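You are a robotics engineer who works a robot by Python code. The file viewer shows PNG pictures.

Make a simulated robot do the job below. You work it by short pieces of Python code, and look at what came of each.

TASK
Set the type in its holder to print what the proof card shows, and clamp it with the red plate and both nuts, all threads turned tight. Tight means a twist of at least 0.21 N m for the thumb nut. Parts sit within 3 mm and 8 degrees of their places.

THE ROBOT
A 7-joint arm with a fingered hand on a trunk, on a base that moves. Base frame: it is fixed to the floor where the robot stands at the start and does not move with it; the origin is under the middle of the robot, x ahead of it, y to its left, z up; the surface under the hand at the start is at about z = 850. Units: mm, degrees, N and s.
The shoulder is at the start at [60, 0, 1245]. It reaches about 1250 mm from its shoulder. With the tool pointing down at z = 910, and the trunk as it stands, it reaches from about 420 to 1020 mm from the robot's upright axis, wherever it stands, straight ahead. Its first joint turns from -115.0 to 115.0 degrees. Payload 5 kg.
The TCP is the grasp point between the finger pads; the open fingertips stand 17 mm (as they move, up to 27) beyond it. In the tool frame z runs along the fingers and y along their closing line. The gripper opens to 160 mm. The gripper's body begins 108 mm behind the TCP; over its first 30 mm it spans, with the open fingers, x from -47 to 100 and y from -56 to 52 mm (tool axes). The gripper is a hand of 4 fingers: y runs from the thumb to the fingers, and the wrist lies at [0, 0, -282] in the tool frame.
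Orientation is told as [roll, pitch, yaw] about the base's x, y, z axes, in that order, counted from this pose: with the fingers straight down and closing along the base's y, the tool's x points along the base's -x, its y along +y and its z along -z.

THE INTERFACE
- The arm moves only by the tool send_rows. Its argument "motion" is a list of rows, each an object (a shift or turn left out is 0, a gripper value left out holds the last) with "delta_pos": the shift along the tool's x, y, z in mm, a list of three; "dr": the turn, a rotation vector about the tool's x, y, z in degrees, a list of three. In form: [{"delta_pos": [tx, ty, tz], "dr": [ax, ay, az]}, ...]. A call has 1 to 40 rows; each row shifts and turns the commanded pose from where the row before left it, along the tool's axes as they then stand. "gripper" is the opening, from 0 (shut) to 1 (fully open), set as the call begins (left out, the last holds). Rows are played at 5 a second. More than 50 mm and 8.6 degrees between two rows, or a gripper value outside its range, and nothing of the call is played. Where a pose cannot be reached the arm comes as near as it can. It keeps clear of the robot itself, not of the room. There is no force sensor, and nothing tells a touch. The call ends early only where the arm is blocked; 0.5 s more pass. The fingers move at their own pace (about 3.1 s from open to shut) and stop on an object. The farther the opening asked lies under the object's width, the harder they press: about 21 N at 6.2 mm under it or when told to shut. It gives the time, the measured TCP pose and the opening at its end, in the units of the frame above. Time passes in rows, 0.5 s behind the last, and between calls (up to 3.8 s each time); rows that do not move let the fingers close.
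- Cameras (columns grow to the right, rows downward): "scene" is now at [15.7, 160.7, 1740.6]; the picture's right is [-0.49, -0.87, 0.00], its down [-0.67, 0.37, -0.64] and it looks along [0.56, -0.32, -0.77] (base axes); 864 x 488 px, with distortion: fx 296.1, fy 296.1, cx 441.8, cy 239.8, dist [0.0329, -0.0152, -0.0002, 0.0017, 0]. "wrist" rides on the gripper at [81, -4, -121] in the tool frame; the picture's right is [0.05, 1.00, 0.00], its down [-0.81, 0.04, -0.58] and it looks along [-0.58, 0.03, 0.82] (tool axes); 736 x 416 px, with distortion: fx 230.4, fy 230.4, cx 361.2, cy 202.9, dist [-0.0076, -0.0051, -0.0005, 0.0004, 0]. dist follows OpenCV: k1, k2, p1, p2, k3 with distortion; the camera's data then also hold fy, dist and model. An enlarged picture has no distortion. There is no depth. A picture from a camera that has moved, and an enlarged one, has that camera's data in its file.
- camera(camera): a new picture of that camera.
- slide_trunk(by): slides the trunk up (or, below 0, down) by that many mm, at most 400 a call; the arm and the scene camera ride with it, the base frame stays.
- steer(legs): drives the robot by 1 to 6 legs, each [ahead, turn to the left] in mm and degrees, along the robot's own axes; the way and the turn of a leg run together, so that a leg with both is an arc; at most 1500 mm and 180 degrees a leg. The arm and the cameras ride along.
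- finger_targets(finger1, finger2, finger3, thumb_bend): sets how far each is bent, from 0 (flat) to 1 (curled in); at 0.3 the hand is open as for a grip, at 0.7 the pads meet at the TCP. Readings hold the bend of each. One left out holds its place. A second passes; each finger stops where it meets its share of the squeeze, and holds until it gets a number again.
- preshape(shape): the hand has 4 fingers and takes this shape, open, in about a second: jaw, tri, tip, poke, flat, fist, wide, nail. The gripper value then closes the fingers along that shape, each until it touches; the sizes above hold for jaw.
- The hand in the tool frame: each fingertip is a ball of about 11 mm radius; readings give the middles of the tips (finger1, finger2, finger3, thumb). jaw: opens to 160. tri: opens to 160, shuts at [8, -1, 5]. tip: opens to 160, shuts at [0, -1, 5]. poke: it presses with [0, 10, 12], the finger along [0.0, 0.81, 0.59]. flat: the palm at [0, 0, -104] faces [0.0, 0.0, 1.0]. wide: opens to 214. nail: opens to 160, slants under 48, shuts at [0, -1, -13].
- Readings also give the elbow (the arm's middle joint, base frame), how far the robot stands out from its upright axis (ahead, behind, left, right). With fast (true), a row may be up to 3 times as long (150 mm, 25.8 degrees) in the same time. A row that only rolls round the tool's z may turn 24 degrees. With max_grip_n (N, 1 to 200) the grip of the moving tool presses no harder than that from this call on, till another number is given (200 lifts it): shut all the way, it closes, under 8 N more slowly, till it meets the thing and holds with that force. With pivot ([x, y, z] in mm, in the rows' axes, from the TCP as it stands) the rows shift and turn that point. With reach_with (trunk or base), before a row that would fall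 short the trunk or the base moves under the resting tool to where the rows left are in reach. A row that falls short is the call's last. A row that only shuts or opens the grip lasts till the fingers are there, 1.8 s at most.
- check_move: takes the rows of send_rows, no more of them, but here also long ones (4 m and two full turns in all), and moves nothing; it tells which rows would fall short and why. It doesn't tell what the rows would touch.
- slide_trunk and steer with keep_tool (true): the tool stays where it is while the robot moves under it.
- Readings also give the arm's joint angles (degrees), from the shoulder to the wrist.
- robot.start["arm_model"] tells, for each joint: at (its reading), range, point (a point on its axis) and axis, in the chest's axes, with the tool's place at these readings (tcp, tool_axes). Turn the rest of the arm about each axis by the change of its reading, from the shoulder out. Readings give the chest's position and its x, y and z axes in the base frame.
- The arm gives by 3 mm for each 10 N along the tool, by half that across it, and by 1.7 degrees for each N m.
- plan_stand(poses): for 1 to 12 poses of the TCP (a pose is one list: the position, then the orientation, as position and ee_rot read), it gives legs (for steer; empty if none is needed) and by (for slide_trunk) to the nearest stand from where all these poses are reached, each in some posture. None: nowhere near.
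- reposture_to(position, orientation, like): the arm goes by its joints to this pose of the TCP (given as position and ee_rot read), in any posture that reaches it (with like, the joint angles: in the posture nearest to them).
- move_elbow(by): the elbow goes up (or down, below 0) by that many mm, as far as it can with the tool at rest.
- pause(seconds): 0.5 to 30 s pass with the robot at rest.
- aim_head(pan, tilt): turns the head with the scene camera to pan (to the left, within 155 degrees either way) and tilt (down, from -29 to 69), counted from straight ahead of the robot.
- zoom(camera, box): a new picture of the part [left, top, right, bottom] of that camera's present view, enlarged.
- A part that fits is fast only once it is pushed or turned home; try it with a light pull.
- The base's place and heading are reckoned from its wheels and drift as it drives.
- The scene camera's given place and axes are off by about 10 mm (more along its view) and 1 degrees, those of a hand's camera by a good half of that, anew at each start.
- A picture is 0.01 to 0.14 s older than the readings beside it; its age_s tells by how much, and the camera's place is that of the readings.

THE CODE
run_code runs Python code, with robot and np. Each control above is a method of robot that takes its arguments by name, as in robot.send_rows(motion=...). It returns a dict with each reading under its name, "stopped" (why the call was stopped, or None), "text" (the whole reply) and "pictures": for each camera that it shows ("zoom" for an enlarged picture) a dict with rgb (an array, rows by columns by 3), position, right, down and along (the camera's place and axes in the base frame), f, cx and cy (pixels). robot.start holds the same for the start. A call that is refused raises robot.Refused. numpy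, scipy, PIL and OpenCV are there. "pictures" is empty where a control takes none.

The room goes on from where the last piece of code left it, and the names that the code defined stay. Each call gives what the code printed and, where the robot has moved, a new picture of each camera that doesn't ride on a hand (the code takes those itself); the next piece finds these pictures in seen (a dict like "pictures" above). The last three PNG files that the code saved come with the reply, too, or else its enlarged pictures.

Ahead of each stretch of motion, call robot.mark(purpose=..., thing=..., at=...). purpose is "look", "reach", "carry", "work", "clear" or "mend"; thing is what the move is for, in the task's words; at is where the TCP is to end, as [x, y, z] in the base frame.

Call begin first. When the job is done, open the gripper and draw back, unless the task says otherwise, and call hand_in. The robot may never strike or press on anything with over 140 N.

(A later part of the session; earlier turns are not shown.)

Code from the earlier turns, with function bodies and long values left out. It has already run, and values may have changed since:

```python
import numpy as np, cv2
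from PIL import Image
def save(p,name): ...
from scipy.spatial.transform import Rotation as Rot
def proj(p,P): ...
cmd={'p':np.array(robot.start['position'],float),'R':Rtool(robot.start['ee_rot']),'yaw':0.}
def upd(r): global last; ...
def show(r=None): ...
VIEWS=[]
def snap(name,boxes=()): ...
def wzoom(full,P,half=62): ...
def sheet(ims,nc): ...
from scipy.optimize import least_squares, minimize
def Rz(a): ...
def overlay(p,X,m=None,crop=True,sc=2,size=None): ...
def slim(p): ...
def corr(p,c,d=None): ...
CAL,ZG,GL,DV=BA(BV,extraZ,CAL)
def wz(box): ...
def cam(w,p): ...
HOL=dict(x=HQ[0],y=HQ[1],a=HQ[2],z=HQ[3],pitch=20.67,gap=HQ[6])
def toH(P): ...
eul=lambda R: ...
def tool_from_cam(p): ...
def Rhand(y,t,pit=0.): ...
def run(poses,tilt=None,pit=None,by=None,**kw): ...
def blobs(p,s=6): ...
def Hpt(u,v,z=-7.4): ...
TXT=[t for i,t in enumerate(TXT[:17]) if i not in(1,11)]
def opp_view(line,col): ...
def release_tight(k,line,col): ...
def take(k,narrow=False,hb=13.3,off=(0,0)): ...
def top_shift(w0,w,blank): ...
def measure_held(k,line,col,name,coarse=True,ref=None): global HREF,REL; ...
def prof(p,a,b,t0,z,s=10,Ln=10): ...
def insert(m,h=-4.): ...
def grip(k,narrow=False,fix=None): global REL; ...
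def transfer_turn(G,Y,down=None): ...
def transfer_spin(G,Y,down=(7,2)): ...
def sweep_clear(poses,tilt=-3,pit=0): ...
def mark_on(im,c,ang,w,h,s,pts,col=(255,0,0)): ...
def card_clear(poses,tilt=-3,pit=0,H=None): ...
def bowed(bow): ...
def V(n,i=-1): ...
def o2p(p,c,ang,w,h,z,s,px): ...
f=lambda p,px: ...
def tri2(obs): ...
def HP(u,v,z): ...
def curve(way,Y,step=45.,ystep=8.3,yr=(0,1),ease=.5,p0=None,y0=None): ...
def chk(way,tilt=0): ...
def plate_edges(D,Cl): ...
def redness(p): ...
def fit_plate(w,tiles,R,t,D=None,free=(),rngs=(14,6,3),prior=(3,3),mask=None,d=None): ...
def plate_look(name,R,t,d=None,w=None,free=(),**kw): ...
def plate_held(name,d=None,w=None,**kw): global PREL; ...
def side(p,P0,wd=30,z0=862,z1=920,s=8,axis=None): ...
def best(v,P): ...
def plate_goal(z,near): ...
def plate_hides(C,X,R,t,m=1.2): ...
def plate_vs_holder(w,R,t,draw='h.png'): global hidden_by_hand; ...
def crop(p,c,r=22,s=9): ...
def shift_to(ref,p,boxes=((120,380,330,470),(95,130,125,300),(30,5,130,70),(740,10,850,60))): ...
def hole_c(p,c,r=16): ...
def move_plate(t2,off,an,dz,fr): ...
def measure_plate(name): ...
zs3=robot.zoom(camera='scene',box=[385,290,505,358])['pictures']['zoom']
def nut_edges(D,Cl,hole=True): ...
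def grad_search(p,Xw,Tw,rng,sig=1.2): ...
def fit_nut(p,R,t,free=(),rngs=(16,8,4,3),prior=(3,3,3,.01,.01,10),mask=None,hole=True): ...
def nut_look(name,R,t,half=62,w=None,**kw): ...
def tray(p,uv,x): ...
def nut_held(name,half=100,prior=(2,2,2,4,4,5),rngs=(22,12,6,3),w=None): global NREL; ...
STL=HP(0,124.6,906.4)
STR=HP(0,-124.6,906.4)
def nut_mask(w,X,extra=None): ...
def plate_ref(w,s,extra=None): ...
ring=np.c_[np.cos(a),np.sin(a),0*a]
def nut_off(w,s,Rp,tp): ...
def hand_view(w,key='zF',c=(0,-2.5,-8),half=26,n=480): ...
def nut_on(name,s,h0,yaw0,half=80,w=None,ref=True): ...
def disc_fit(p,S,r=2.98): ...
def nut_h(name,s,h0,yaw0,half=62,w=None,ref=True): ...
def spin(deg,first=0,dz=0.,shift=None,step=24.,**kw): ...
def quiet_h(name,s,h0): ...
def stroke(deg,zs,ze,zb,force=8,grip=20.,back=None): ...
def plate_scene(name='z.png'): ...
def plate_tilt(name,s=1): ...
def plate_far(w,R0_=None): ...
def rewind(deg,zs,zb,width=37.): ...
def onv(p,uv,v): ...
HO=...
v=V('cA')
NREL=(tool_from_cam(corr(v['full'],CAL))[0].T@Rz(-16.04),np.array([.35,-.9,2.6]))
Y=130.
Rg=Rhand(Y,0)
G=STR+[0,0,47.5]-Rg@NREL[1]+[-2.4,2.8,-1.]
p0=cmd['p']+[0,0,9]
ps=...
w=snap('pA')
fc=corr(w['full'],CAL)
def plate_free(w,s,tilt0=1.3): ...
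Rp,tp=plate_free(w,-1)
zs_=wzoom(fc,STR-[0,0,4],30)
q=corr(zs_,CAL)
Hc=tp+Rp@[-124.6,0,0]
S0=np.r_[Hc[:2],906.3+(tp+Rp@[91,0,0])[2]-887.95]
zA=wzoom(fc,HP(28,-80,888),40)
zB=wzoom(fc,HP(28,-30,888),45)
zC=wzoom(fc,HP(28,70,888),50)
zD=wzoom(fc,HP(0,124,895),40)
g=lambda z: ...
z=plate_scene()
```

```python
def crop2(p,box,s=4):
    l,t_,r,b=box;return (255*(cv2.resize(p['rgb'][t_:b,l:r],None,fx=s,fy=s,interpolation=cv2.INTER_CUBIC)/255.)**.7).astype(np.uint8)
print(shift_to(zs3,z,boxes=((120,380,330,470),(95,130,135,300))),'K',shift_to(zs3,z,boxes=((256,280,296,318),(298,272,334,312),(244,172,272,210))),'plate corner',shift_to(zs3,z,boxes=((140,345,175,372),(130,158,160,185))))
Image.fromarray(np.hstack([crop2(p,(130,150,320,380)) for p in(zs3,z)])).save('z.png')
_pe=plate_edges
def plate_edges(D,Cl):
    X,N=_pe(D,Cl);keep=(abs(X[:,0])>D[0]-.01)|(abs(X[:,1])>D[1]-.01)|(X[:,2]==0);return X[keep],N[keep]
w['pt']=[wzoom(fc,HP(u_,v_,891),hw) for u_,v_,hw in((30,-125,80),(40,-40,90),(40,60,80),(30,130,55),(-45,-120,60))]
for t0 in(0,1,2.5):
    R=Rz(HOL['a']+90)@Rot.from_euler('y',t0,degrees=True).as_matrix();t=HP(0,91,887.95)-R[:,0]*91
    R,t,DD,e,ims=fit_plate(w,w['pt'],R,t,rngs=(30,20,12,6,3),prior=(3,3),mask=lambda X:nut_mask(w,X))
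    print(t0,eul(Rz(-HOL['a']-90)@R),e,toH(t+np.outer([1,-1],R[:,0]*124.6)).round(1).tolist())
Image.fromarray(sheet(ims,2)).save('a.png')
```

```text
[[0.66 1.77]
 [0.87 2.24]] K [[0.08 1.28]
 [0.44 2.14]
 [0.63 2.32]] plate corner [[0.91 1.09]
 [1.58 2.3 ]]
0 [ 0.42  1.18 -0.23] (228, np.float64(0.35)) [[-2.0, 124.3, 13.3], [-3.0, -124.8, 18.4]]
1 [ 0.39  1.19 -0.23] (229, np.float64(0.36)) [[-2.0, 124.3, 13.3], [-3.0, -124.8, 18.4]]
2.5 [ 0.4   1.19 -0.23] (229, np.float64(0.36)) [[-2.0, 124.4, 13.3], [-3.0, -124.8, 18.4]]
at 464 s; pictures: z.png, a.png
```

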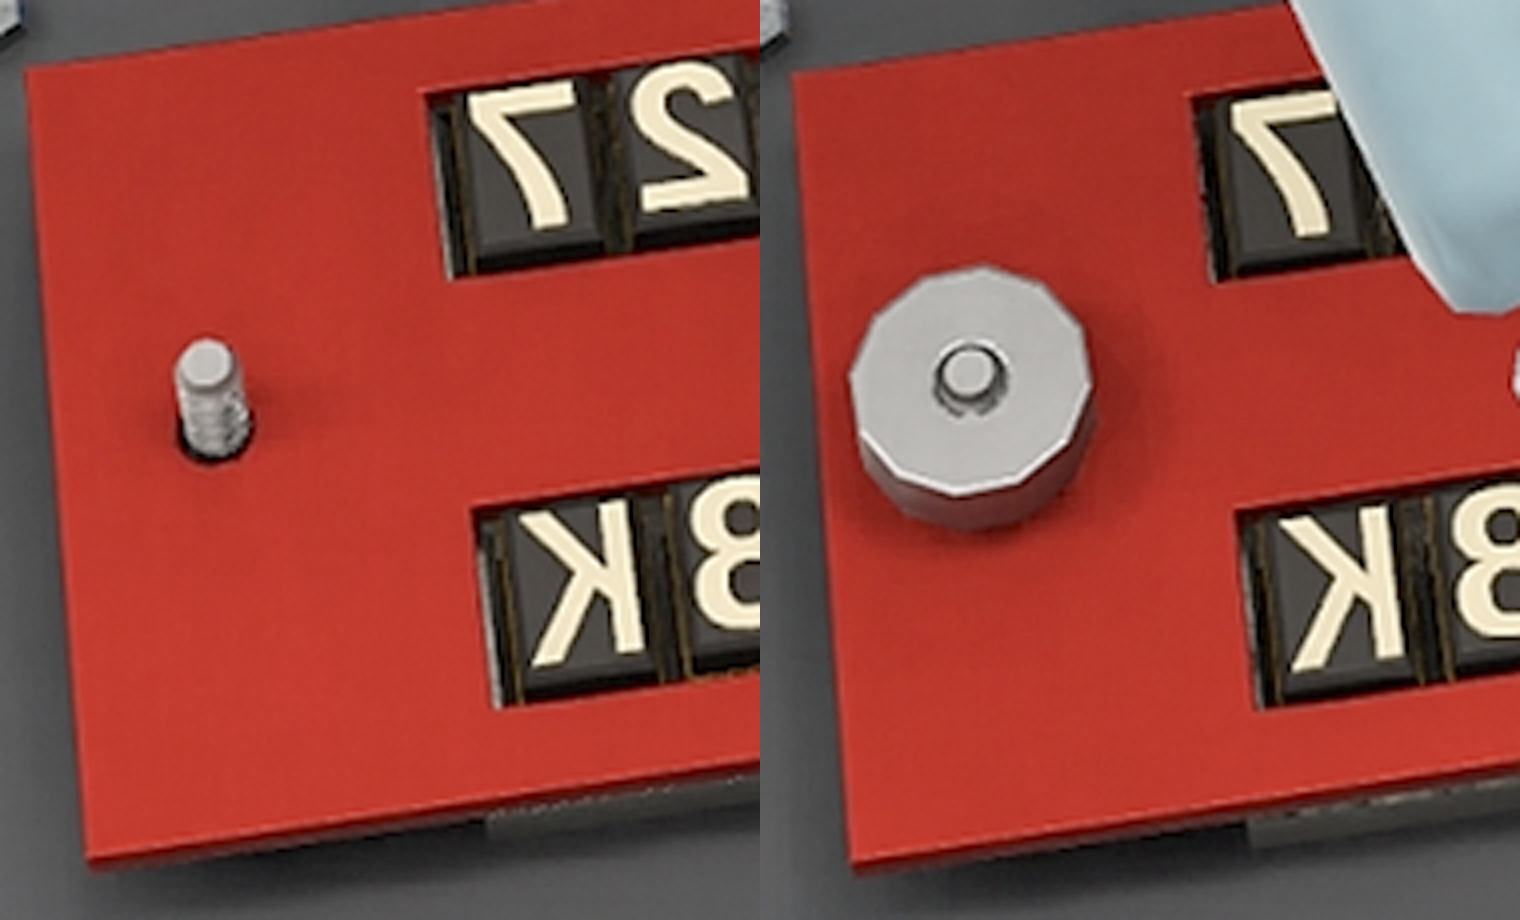

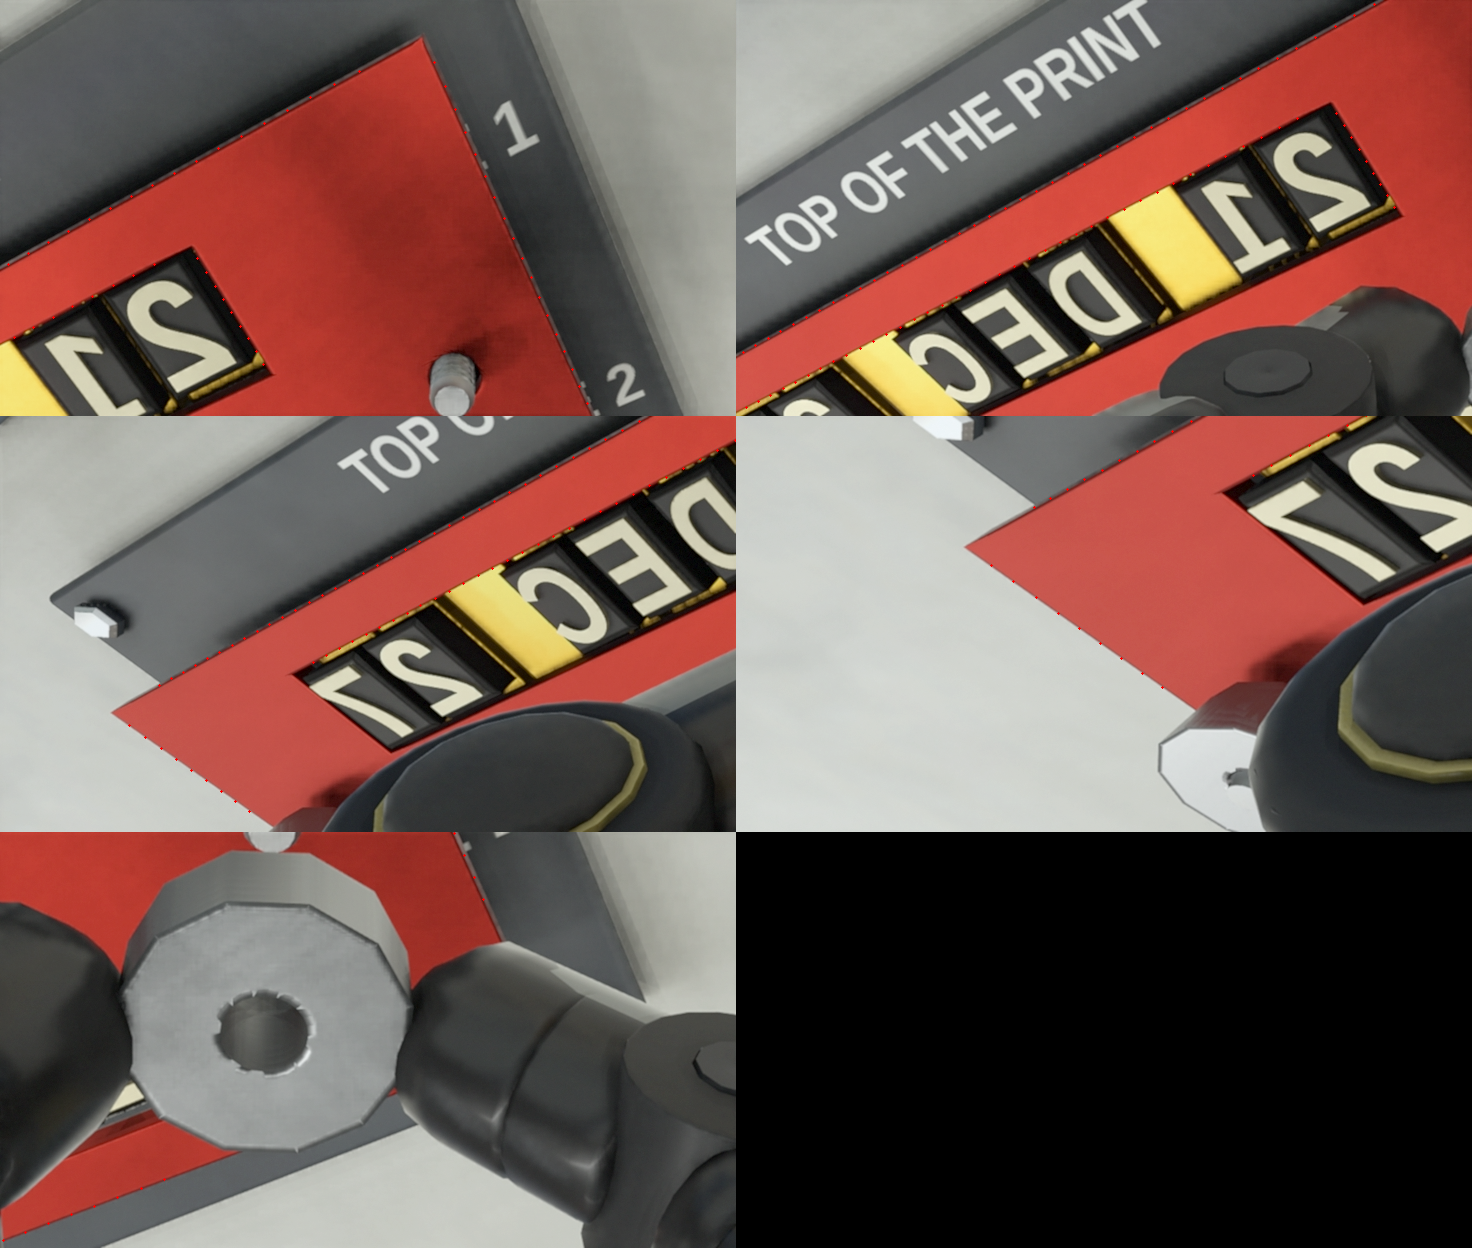

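```python
def fit_text(w,tiles):
    tob=[];seen_=set()
    for p in tiles:
        q=corr(p,CAL)
        for b in blobs(q):
            for i,t in enumerate(TXT):
                if i not in seen_ and np.hypot(b[0]-t[0],b[1]-t[1])<4 and abs(b[2]/t[2]-1)<.15:
                    seen_.add(i);tob.append((slim(p),Hpt(t[0],t[1]),proj(q,Hpt(b[0],b[1]))[0]))
    ft=lambda d:np.concatenate([(proj(corr(p,CAL,d),P)[0]-u)/.5 for p,P,u in tob]+[np.zeros(0)])
    d=least_squares(lambda d:np.r_[ft(d),d[:3]/1.,d[3:]/.15],np.zeros(6),loss='soft_l1').x;w['d']=d
    print('text',len(tob),[tuple(toH(P)[0][:2].round()) for _,P,_ in tob][-3:],'d',d,'px',np.median(abs(ft(d)))*.5 if tob else None);return d
d=fit_text(w,w['pt'][:3])
S2,rg=disc_fit(cam(w,zs_),STR);print('stud',toH(S2))
Rt,pt=tool_from_cam(cam(w,w['full']));o=pt+Rt@NREL[1]-S2;print('nut top - stud top',o@Rz(HOL['a']))
R=Rz(HOL['a']+90)@Rot.from_euler('y',1.5,degrees=True).as_matrix();t=HP(0,91,887.95)-R[:,0]*91
R,t,DD,e,ims=fit_plate(w,w['pt'],R,t,rngs=(30,20,12,6,3),prior=(3,3),mask=lambda X:nut_mask(w,X),d=d);print(eul(Rz(-HOL['a']-90)@R),e,toH(t+np.outer([1,-1],R[:,0]*124.6)).round(1).tolist())
Image.fromarray(np.hstack([hand_view(V(n),c=(0,-1,5),half=24) for n in('cA','lA','pA')])).save('a.png')
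```

```text
text 9 [(np.float64(67.0), np.float64(-13.0)), (np.float64(68.0), np.float64(-26.0)), (np.float64(67.0), np.float64(-35.0))] d [ 1.21 -0.    0.38  0.05 -0.1  -0.18] px 0.12941102535721427
stud [[  -0.18 -124.56   32.87]]
nut top - stud top [-0.56  0.28 49.29]
[ 0.33  1.1  -0.41] (229, np.float64(0.37)) [[0.3, 125.3, 14.0], [-1.5, -123.9, 18.8]]
at 464 s; pictures: a.png
```

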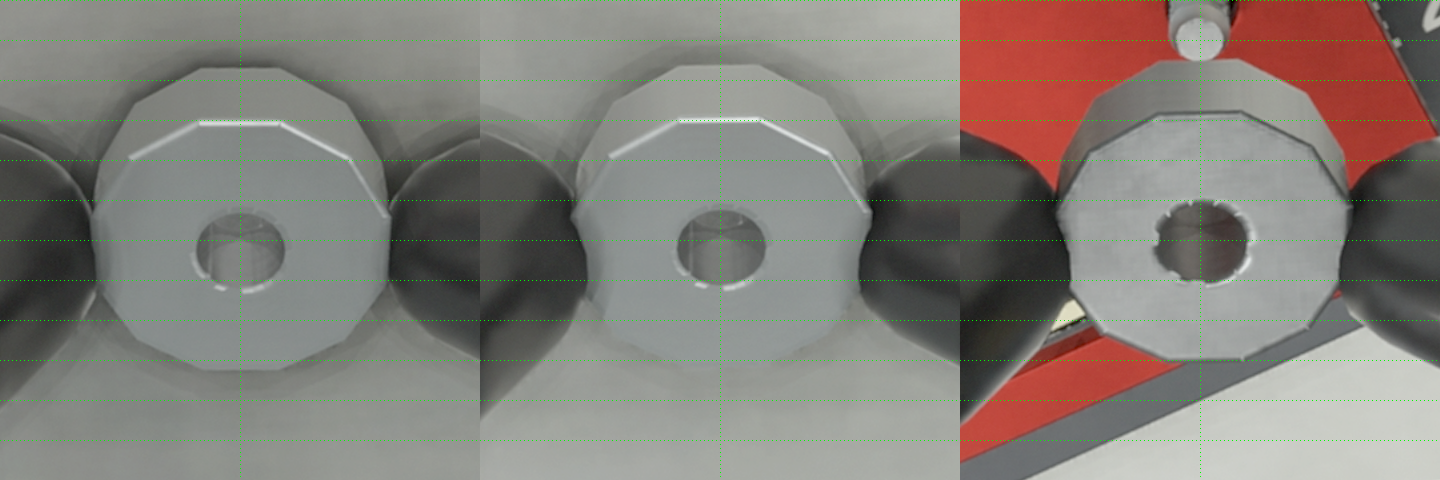

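```python
NREL=(NREL[0],np.array([.35,-.8,3.6]));o=pt+Rt@NREL[1]-S2;SR3=S2.copy();D=o[2]-18.;G=cmd['p']-o+[0,0,18.]
run([(G+[0,0,D*f],cmd['yaw']) for f in(.92,.7,.45,.22,.07,0)]);show()
def text_ref(name):
    w=snap(name);fc=corr(w['full'],CAL);w['tt']=[]
    for P,hw in((HP(67,-30,866),70),(HP(67,30,866),62),(HP(28,-140,866),62),(HP(-28,-140,866),62)):
        uv=proj(fc,P)[0]
        if (P-fc['position'])@fc['along']>30 and 0<uv[0]<736 and 0<uv[1]<416: w['tt'].append(wzoom(fc,P,hw))
    fit_text(w,w['tt']);w['zF']=wz([268,128,448,230]);Rt,pt=tool_from_cam(cam(w,w['full']));o=pt+Rt@NREL[1]-SR3;print('nut top - stud top',o@Rz(HOL['a']),last['fingertips']);return w,o
w,o=text_ref('pA1');Image.fromarray(np.hstack([hand_view(V(n),c=(0,-1,5),half=24) for n in('pA','pA1')])).save('a.png')
```

```text
t 465.5 pos [364.2, -218.0, 927.6] rot [0.3, 0.2, 129.8] w 25.5 stopped None | cmd [ 362.15 -216.31  925.21] 130.0
text 11 [(np.float64(67.0), np.float64(-49.0)), (np.float64(68.0), np.float64(-58.0)), (np.float64(68.0), np.float64(40.0))] d [-0.38  0.59 -0.91 -0.01  0.05 -0.11] px 0.26178201230837317
nut top - stud top [ 0.61 -1.72 18.61] [[30.2, 106.8, -2.3], [0.7, 23.1, 6.5], [-30.1, 107.9, -2.0], [0.0, -24.6, 4.0]]
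at 466 s; pictures: scene, a.png
```

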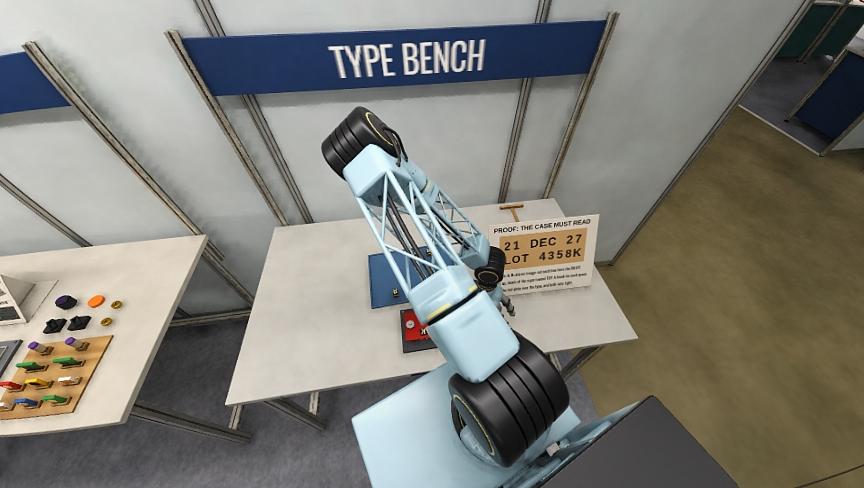

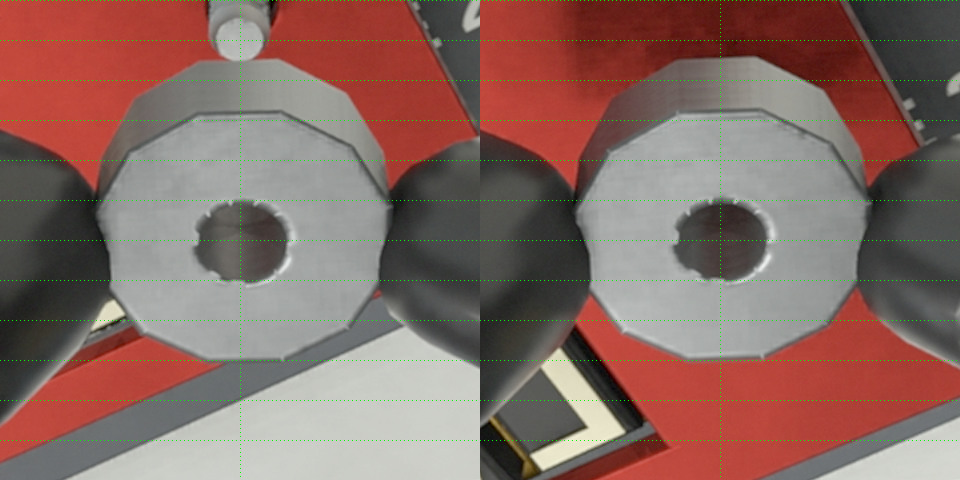

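```python
fc=corr(w['full'],CAL);zL=wzoom(fc,HP(-28,-84,889),36)
Rh=Rz(HOL['a']);G=cmd['p']-Rh@[.5,-1.35,0];Y=cmd['yaw']
run([(G-[0,0,h],Y) for h in(.3,1.,2.5,4.5,7.5,10.5,12.5)]);show()
w,o=text_ref('pA2');Image.fromarray(np.hstack([hand_view(V(n),c=(0,-1,5),half=24,n=416) for n in('pA1','pA2')]+[g(zL)])).save('a.png')
```

```text
t 467.4 pos [363.8, -216.7, 914.8] rot [0.3, 0.2, 129.8] w 25.4 stopped None | cmd [ 362.15 -214.87  912.71] 130.0
text 10 [(np.float64(67.0), np.float64(-49.0)), (np.float64(68.0), np.float64(-58.0)), (np.float64(68.0), np.float64(40.0))] d [ 0.03  0.59  0.4   0.08 -0.01 -0.04] px 0.14547677296772576
nut top - stud top [-0.29  0.8   4.19] [[30.2, 106.8, -2.3], [0.7, 23.1, 6.5], [-30.1, 107.9, -2.0], [0.0, -24.6, 4.0]]
at 467 s; pictures: scene, a.png
```

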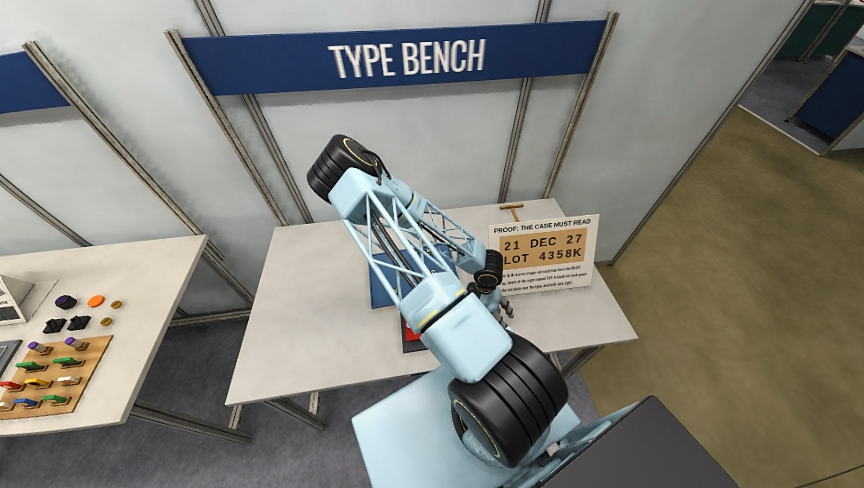

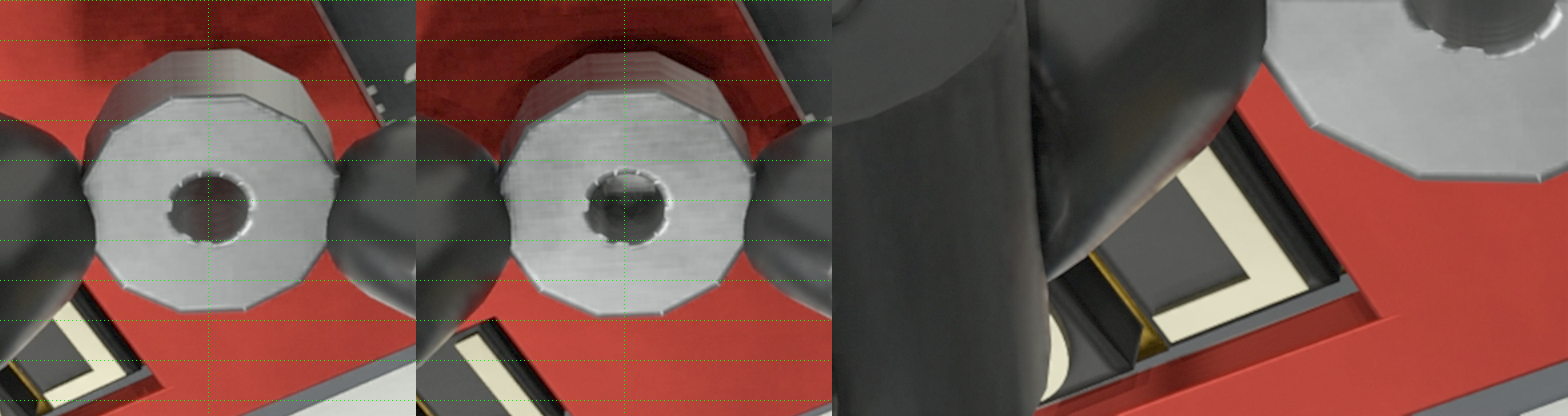

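```python
robot.mark(purpose="work",thing="nut",at=(cmd['p']-[0,0,3]).tolist())
spin(216,dz=3.)
w=snap('r1');fc=corr(w['full'],CAL);zL=wzoom(fc,HP(-28,-80,889),62);z2=wzoom(fc,HP(28,-80,889),62);w['zF']=wz([268,128,448,230])
Image.fromarray(sheet([w['full']['rgb'],g(w['zF']),g(zL),g(z2)],2)).save('a.png');z=plate_scene()
```

```text
t 469.8 pos [363.7, -218.5, 912.6] rot [0.1, -0.4, -86.4] w 25.4 stopped None | cmd [ 362.15 -214.87  909.71] -86.0
    [[29.3, 95.3, 4.6], [0.7, 23.1, 6.5], [-29.9, 94.7, 3.6], [0.0, -24.6, 4.0]] [29.9, 54.3, -5.3, 138.4, -16.8, -13.5, -20.1]
at 470 s; pictures: scene, a.png, z.png
```

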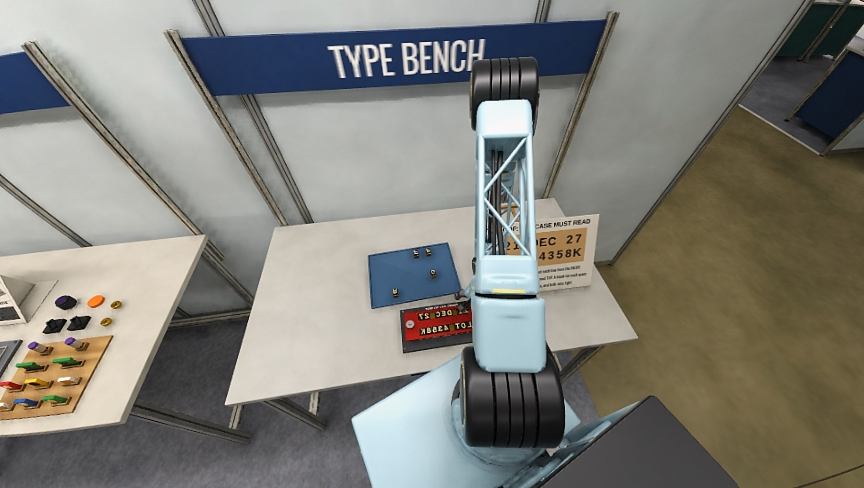

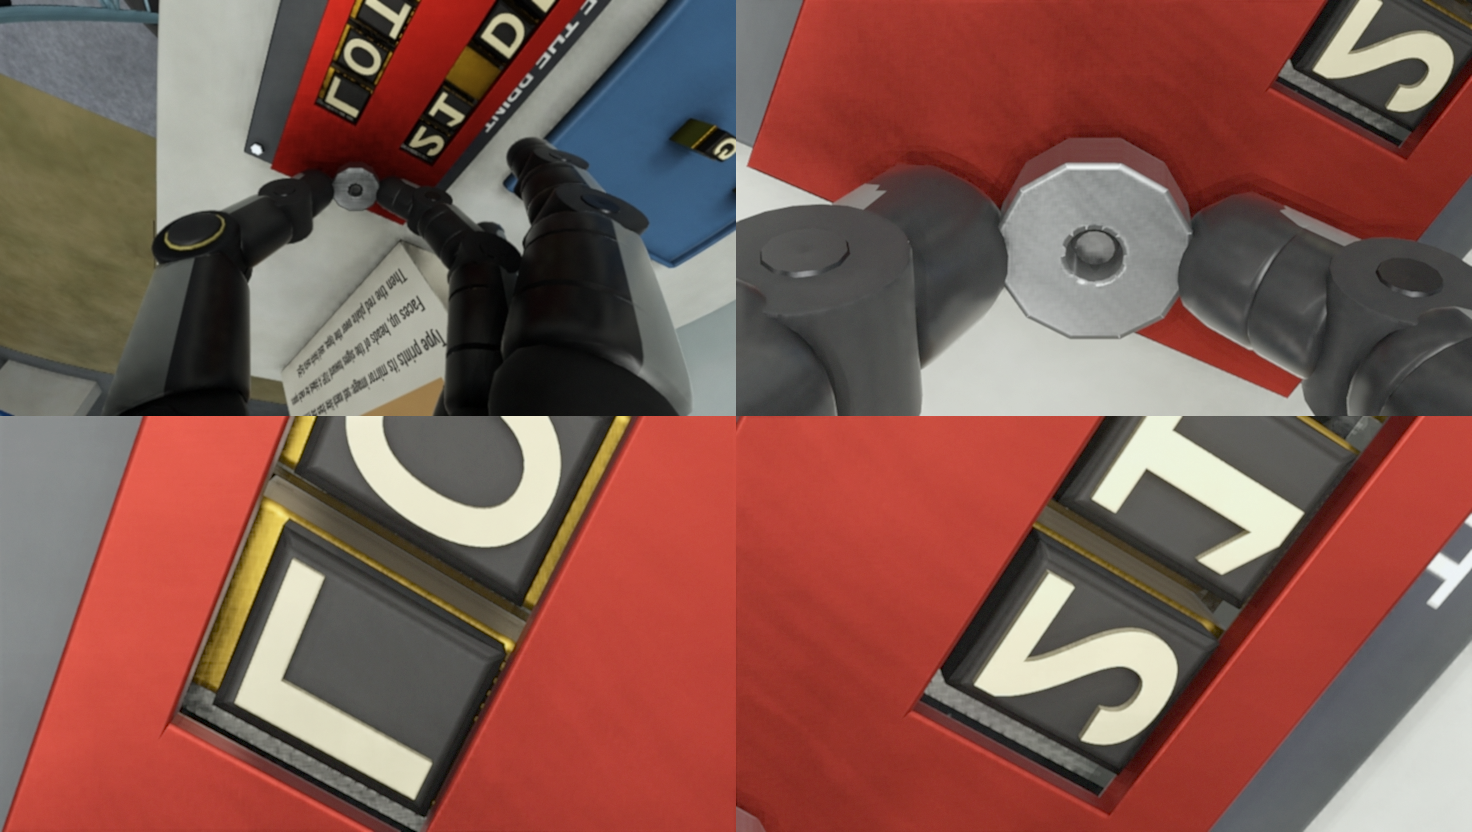

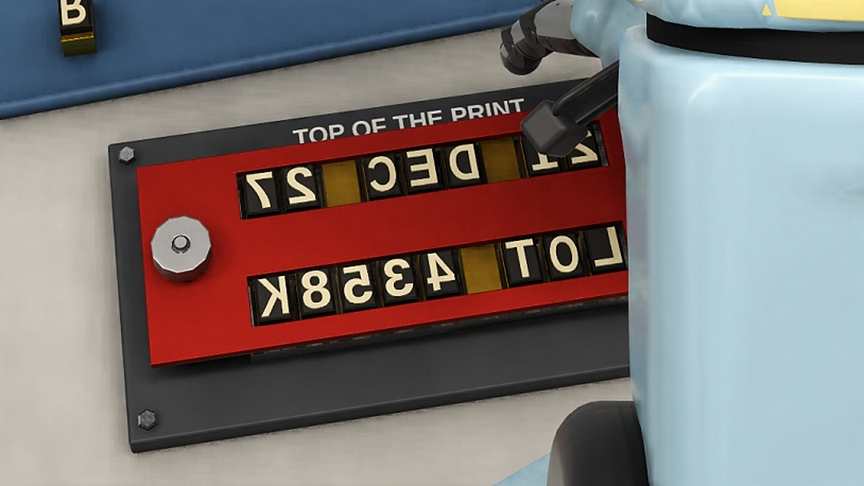

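```python
def plate_corners(w,d=None):
    fc=corr(w['full'],CAL);w['pt']=[]
    for u_,v_,hw in((-40,-130,70),(45,-130,70),(-45,-60,90),(45,-60,90),(0,-90,90),(45,20,70),(-45,20,70),(45,120,60),(-45,120,60)):
        P=HP(u_,v_,890);uv=proj(fc,P)[0]
        if (P-fc['position'])@fc['along']>30 and -20<uv[0]<756 and -20<uv[1]<436: w['pt'].append(wzoom(fc,P,hw))
    R=Rz(HOL['a']+90)@Rot.from_euler('y',.8,degrees=True).as_matrix();t=HP(0,91,887.95)-R[:,0]*91
    R,t,DD,e,ims=fit_plate(w,w['pt'],R,t,rngs=(30,20,12,6,3),prior=(3,3),mask=lambda X:nut_mask(w,X,[STR-[0,0,4],STL-[0,0,8]]),d=d);print('plate',eul(Rz(-HOL['a']-90)@R),e,toH(t+np.outer([1,-1],R[:,0]*124.6)).round(1).tolist())
    Image.fromarray(sheet(ims[:6],2)).save('a.png');return R,t
d=fit_text(w,[wzoom(fc,HP(67,-45,866),70),wzoom(fc,HP(67,0,866),70)])
R,t=plate_corners(w,d)
h,ya,loc,Rt=nut_h('r1',-1,2.5,cmd['yaw'],half=80,ref=False,w=w)
print(shift_to(zs3,z,boxes=((120,380,330,470),(95,130,135,300))),'plate near edge',shift_to(zs3,z,boxes=((140,345,175,372),(505,300,560,330))))
Image.fromarray(np.vstack([crop2(p,(380,85,620,150),5) for p in(zs3,z)]+[crop2(p,(380,275,620,345),5) for p in(zs3,z)])).save('z.png')
```

```text
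text 0 [] d [0. 0. 0. 0. 0. 0.] px None
plate [ 0.07  1.47 -0.41] (69, np.float64(0.16)) [[1.2, 123.2, 13.5], [-0.6, -125.9, 19.8]]
r1 nut top - stud top 4.47 flats 7.4 (vs hand 3.9) r 16.11 (29, np.float64(0.44)) disc moved [ 0.21 -0.01] | stud top in tool [1.6  0.28 5.35]
[[-0.9   1.05]
 [-0.72  1.29]] plate near edge [[-0.71  0.19]
 [-2.36 -1.02]]
at 470 s; pictures: a.png, g.png, z.png
```

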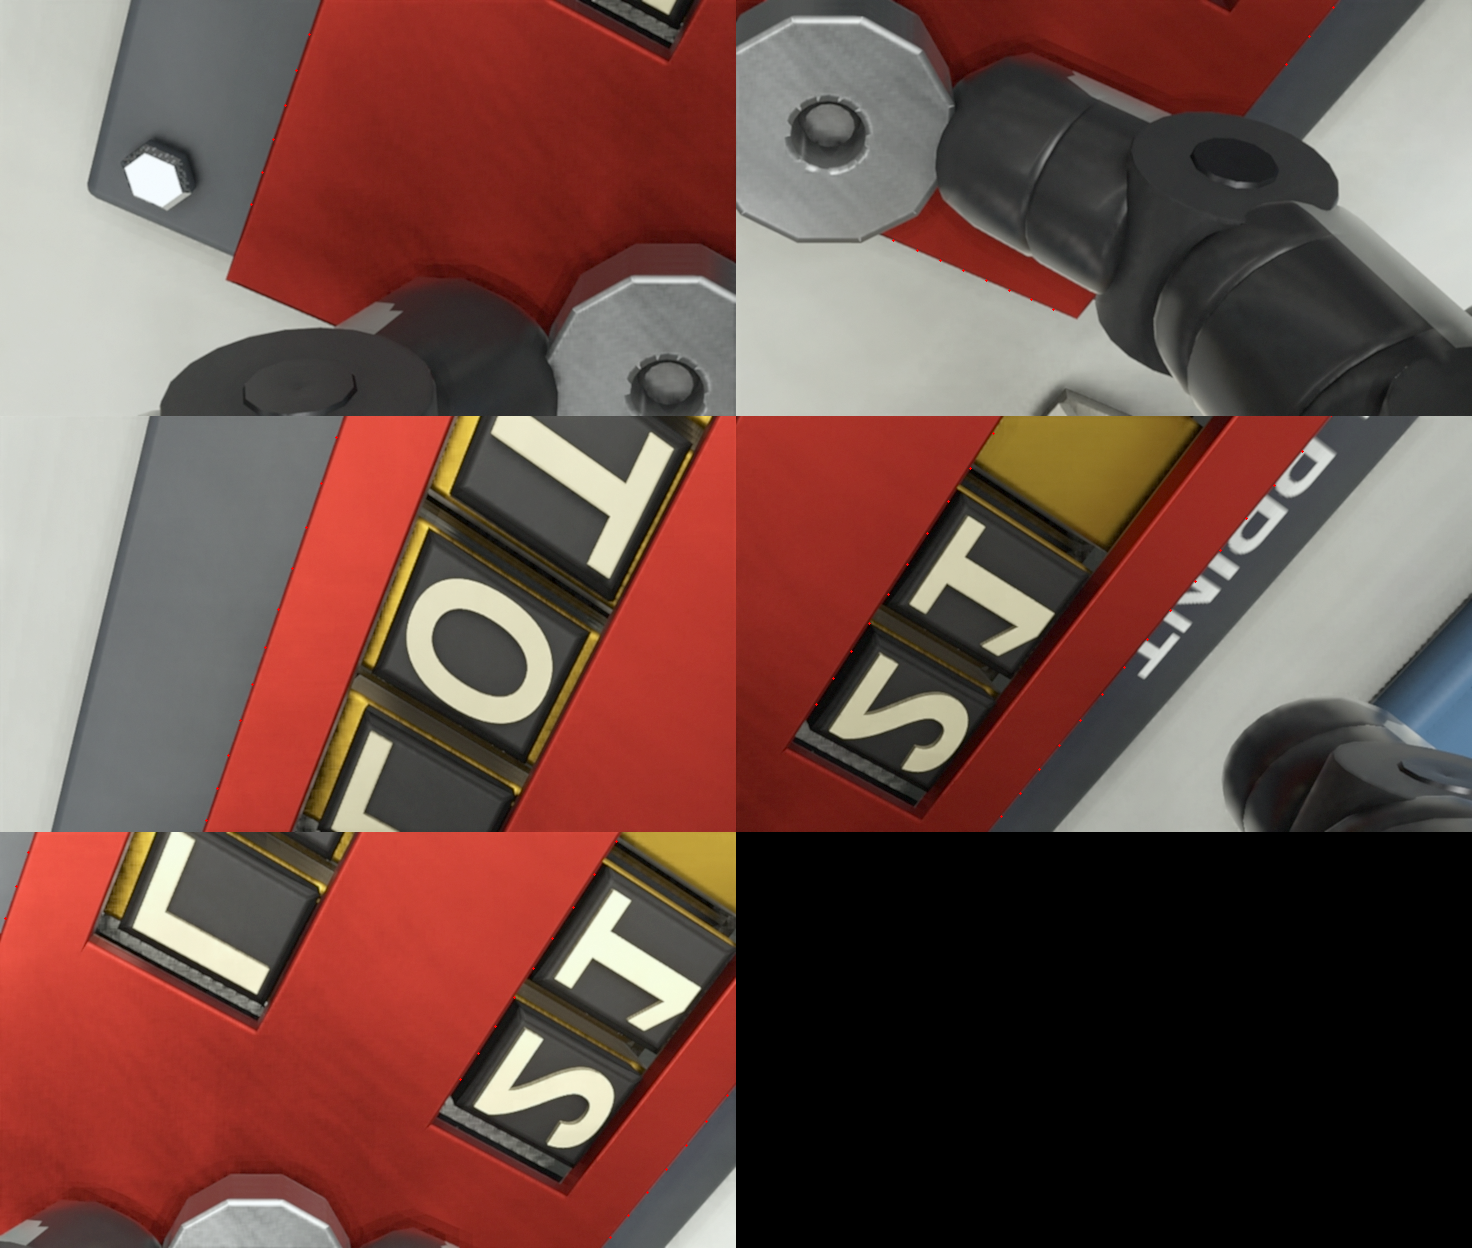

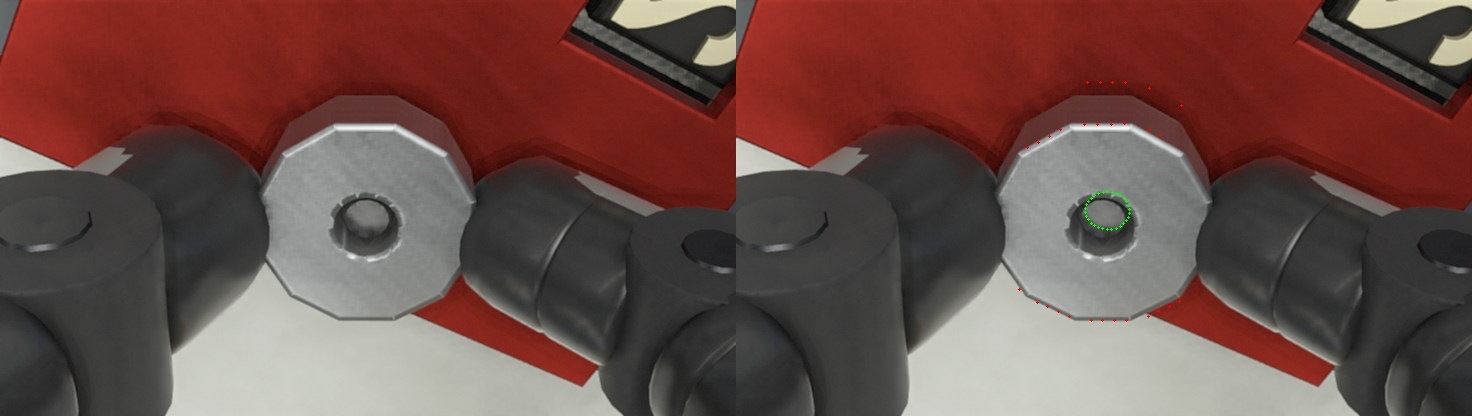

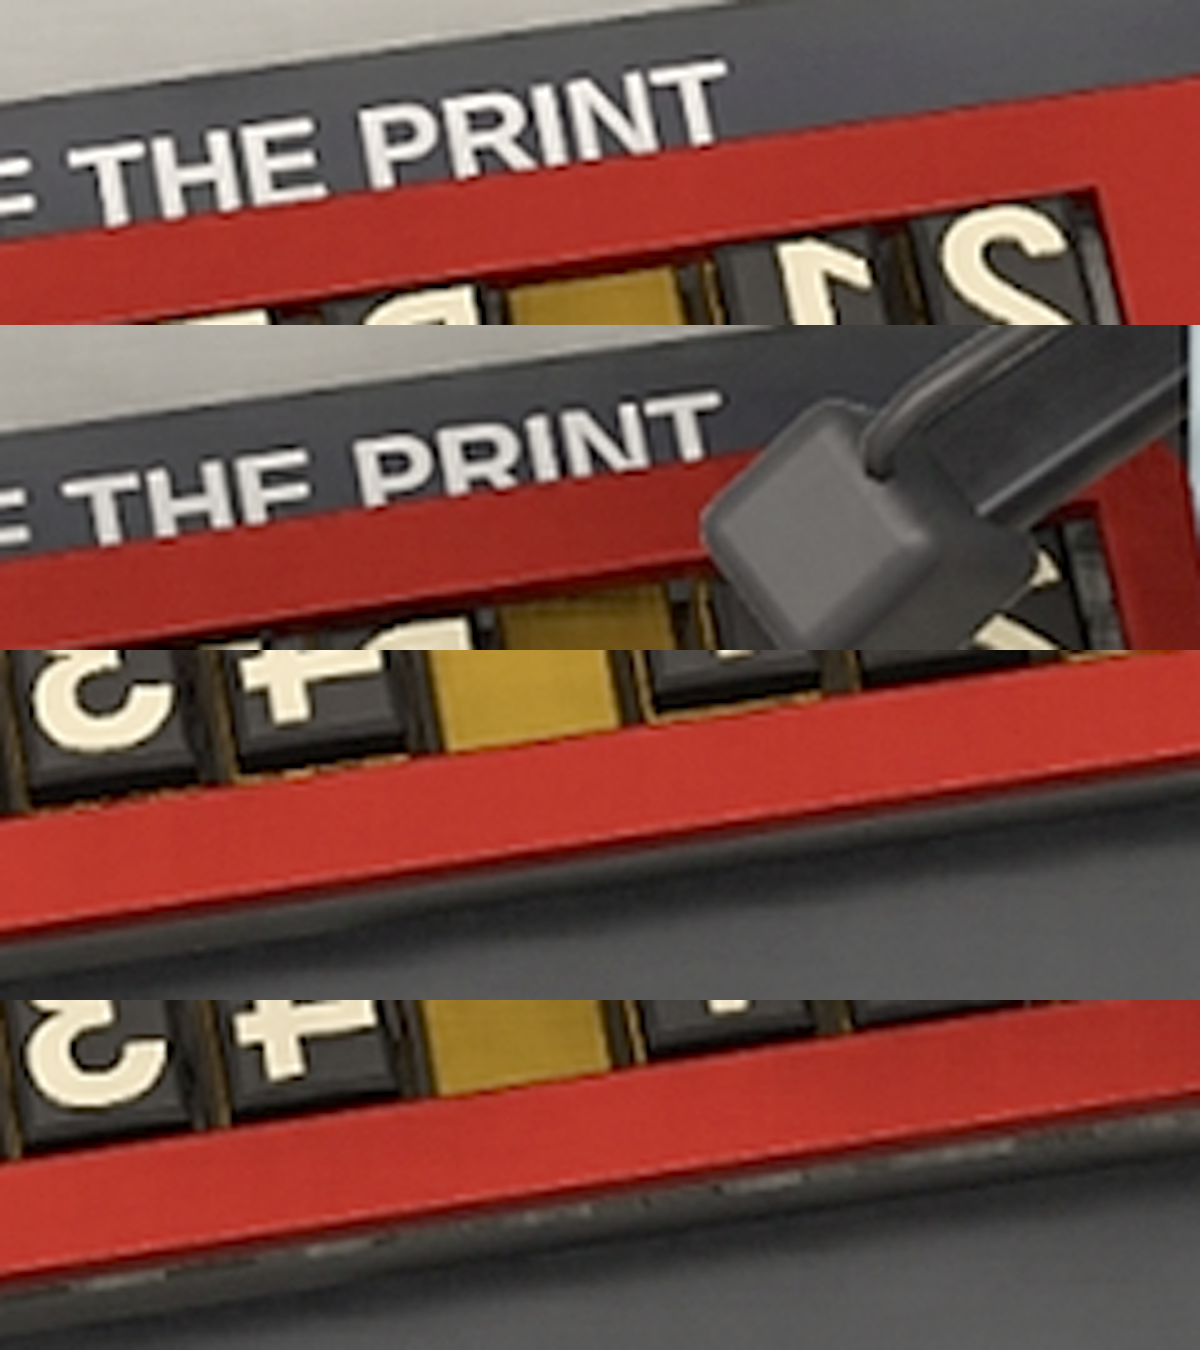

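```python
CL=np.array([450.04,18.47,0.]);CR=np.array([cmd['p'][0],cmd['p'][1],0.])
def hop(C,z,Y,zt=936.,yr=(.2,.9),width=38.,zh=14.):
    p0=cmd['p'].copy();y0=cmd['yaw'];G=np.r_[C[:2],z];ps0=[(p0,y0),(p0+[0,0,6],y0),(np.r_[p0[:2],zt-12],y0)]
    ps=curve([np.r_[p0[:2]*.9+G[:2]*.1,zt],np.r_[(p0[:2]+G[:2])/2,zt+4],np.r_[p0[:2]*.07+G[:2]*.93,zt],G+[0,0,zh+8],G+[0,0,zh]],Y,step=46,ease=.5,p0=ps0[-1][0],yr=yr)
    c=card_clear(ps0+ps,0,0,HO);print(len(ps),c);assert c[0]>18
    run(ps0+ps,gripper=width/160);show();return G
robot.mark(purpose="mend",thing="nut",at=(CL+[0,0,905.6]).tolist())
G=hop(CL,905.6,-137.4,yr=(.3,.9))
h,ya,loc,Rt=nut_h('u1',1,-2.2,cmd['yaw'],half=70,ref=False);R,t=plate_far(VIEWS[-1],1.4)
```

```text
14 (70.8, [-30, 95, 5], array([ 459., -238.,  905.]), -86)
t 474.6 pos [452.8, 16.8, 922.1] rot [0.3, -0.1, -137.6] w 36.8 stopped None | cmd [450.04  18.47 919.6 ] -137.4
u1 nut top - stud top -0.08 flats 13.3 (vs hand 0.8) r 15.03 (33, np.float64(0.44)) disc moved [ 1.2  -0.31] | stud top in tool [ 0.64  1.5  17.71]
plate angles [-0.69  1.26 -0.33] (178, np.float64(0.16)) holes [[-0.2, 124.2, 16.4], [-1.6, -124.9, 21.9]]
at 475 s; pictures: scene, g.png, a.png
```

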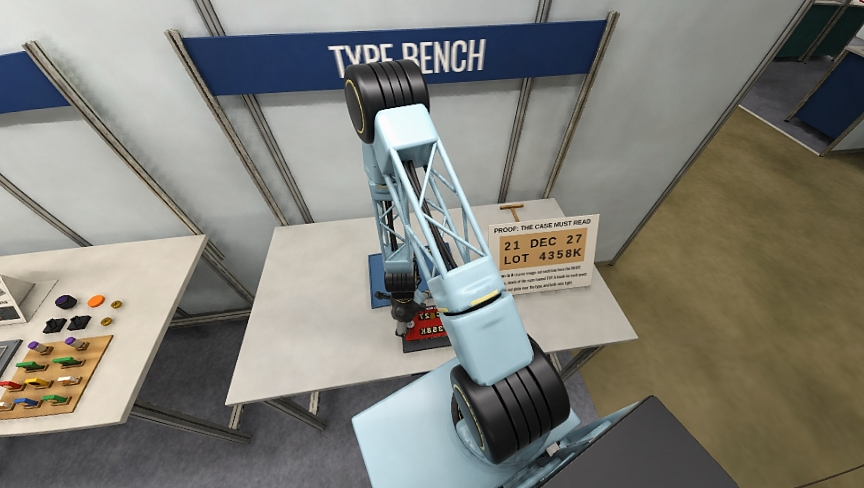

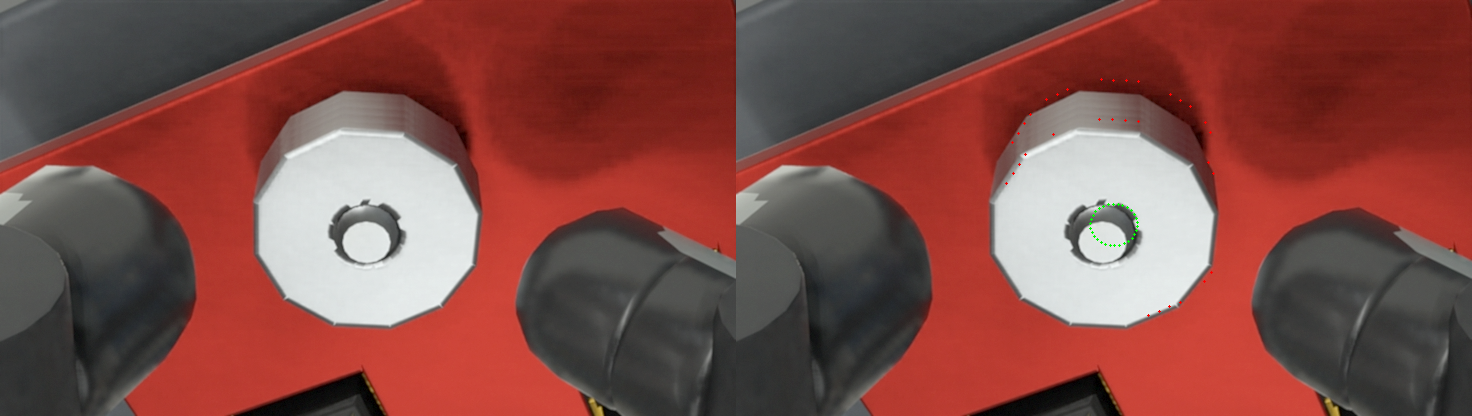

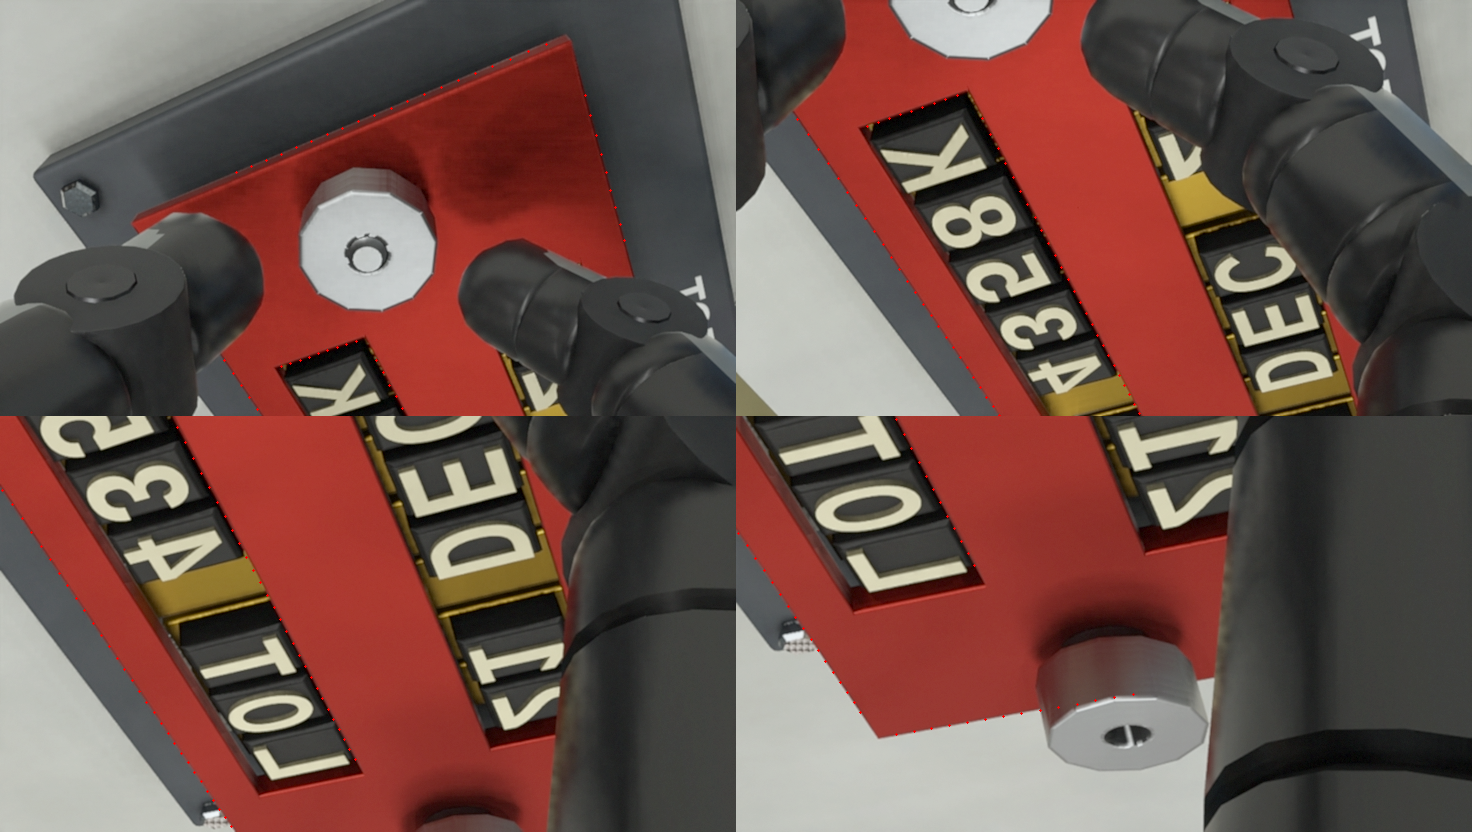

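```python
G=G+cmd['R']@[0,.5,0];run([(G+[0,0,h_],cmd['yaw']) for h_ in(7,2,0)])
spin(-280,first=3,dz=-1.,gripper=20/160,max_grip_n=8)
w=snap('u2');fc=corr(w['full'],CAL);d=fit_text(w,[wzoom(fc,HP(67,40,866),90),wzoom(fc,HP(67,-20,866),80)]);R,t=plate_corners(w,d)
h,ya,loc,Rt=nut_h('u2',1,-1.2,cmd['yaw'],half=80,ref=False,w=w)
```

```text
t 479.7 pos [453.2, 15.8, 908.8] rot [0.0, 0.0, 143.0] w 24.8 stopped None | cmd [450.38  18.1  906.6 ] 142.6
    [[29.3, 94.1, 5.4], [-0.2, 22.0, 5.8], [-30.1, 95.3, 3.8], [0.0, -24.2, 3.9]] [-41.8, 66.7, -39.0, 135.8, -67.8, -38.6, -146.6]
text 4 [(np.float64(67.0), np.float64(26.0)), (np.float64(68.0), np.float64(17.0)), (np.float64(68.0), np.float64(5.0))] d [-0.36  0.   -0.2   0.01  0.02 -0.16] px 0.1359368150509681
plate [ 0.7   1.3  -0.53] (210, np.float64(0.31)) [[-0.1, 124.8, 13.1], [-2.4, -124.3, 18.7]]
u2 nut top - stud top -1.18 flats 17.9 (vs hand -5.1) r 14.75 (42, np.float64(0.15)) disc moved [ 0.2  -0.12] | stud top in tool [-1.23 -0.34  2.37]
at 480 s; pictures: scene, a.png, g.png
```

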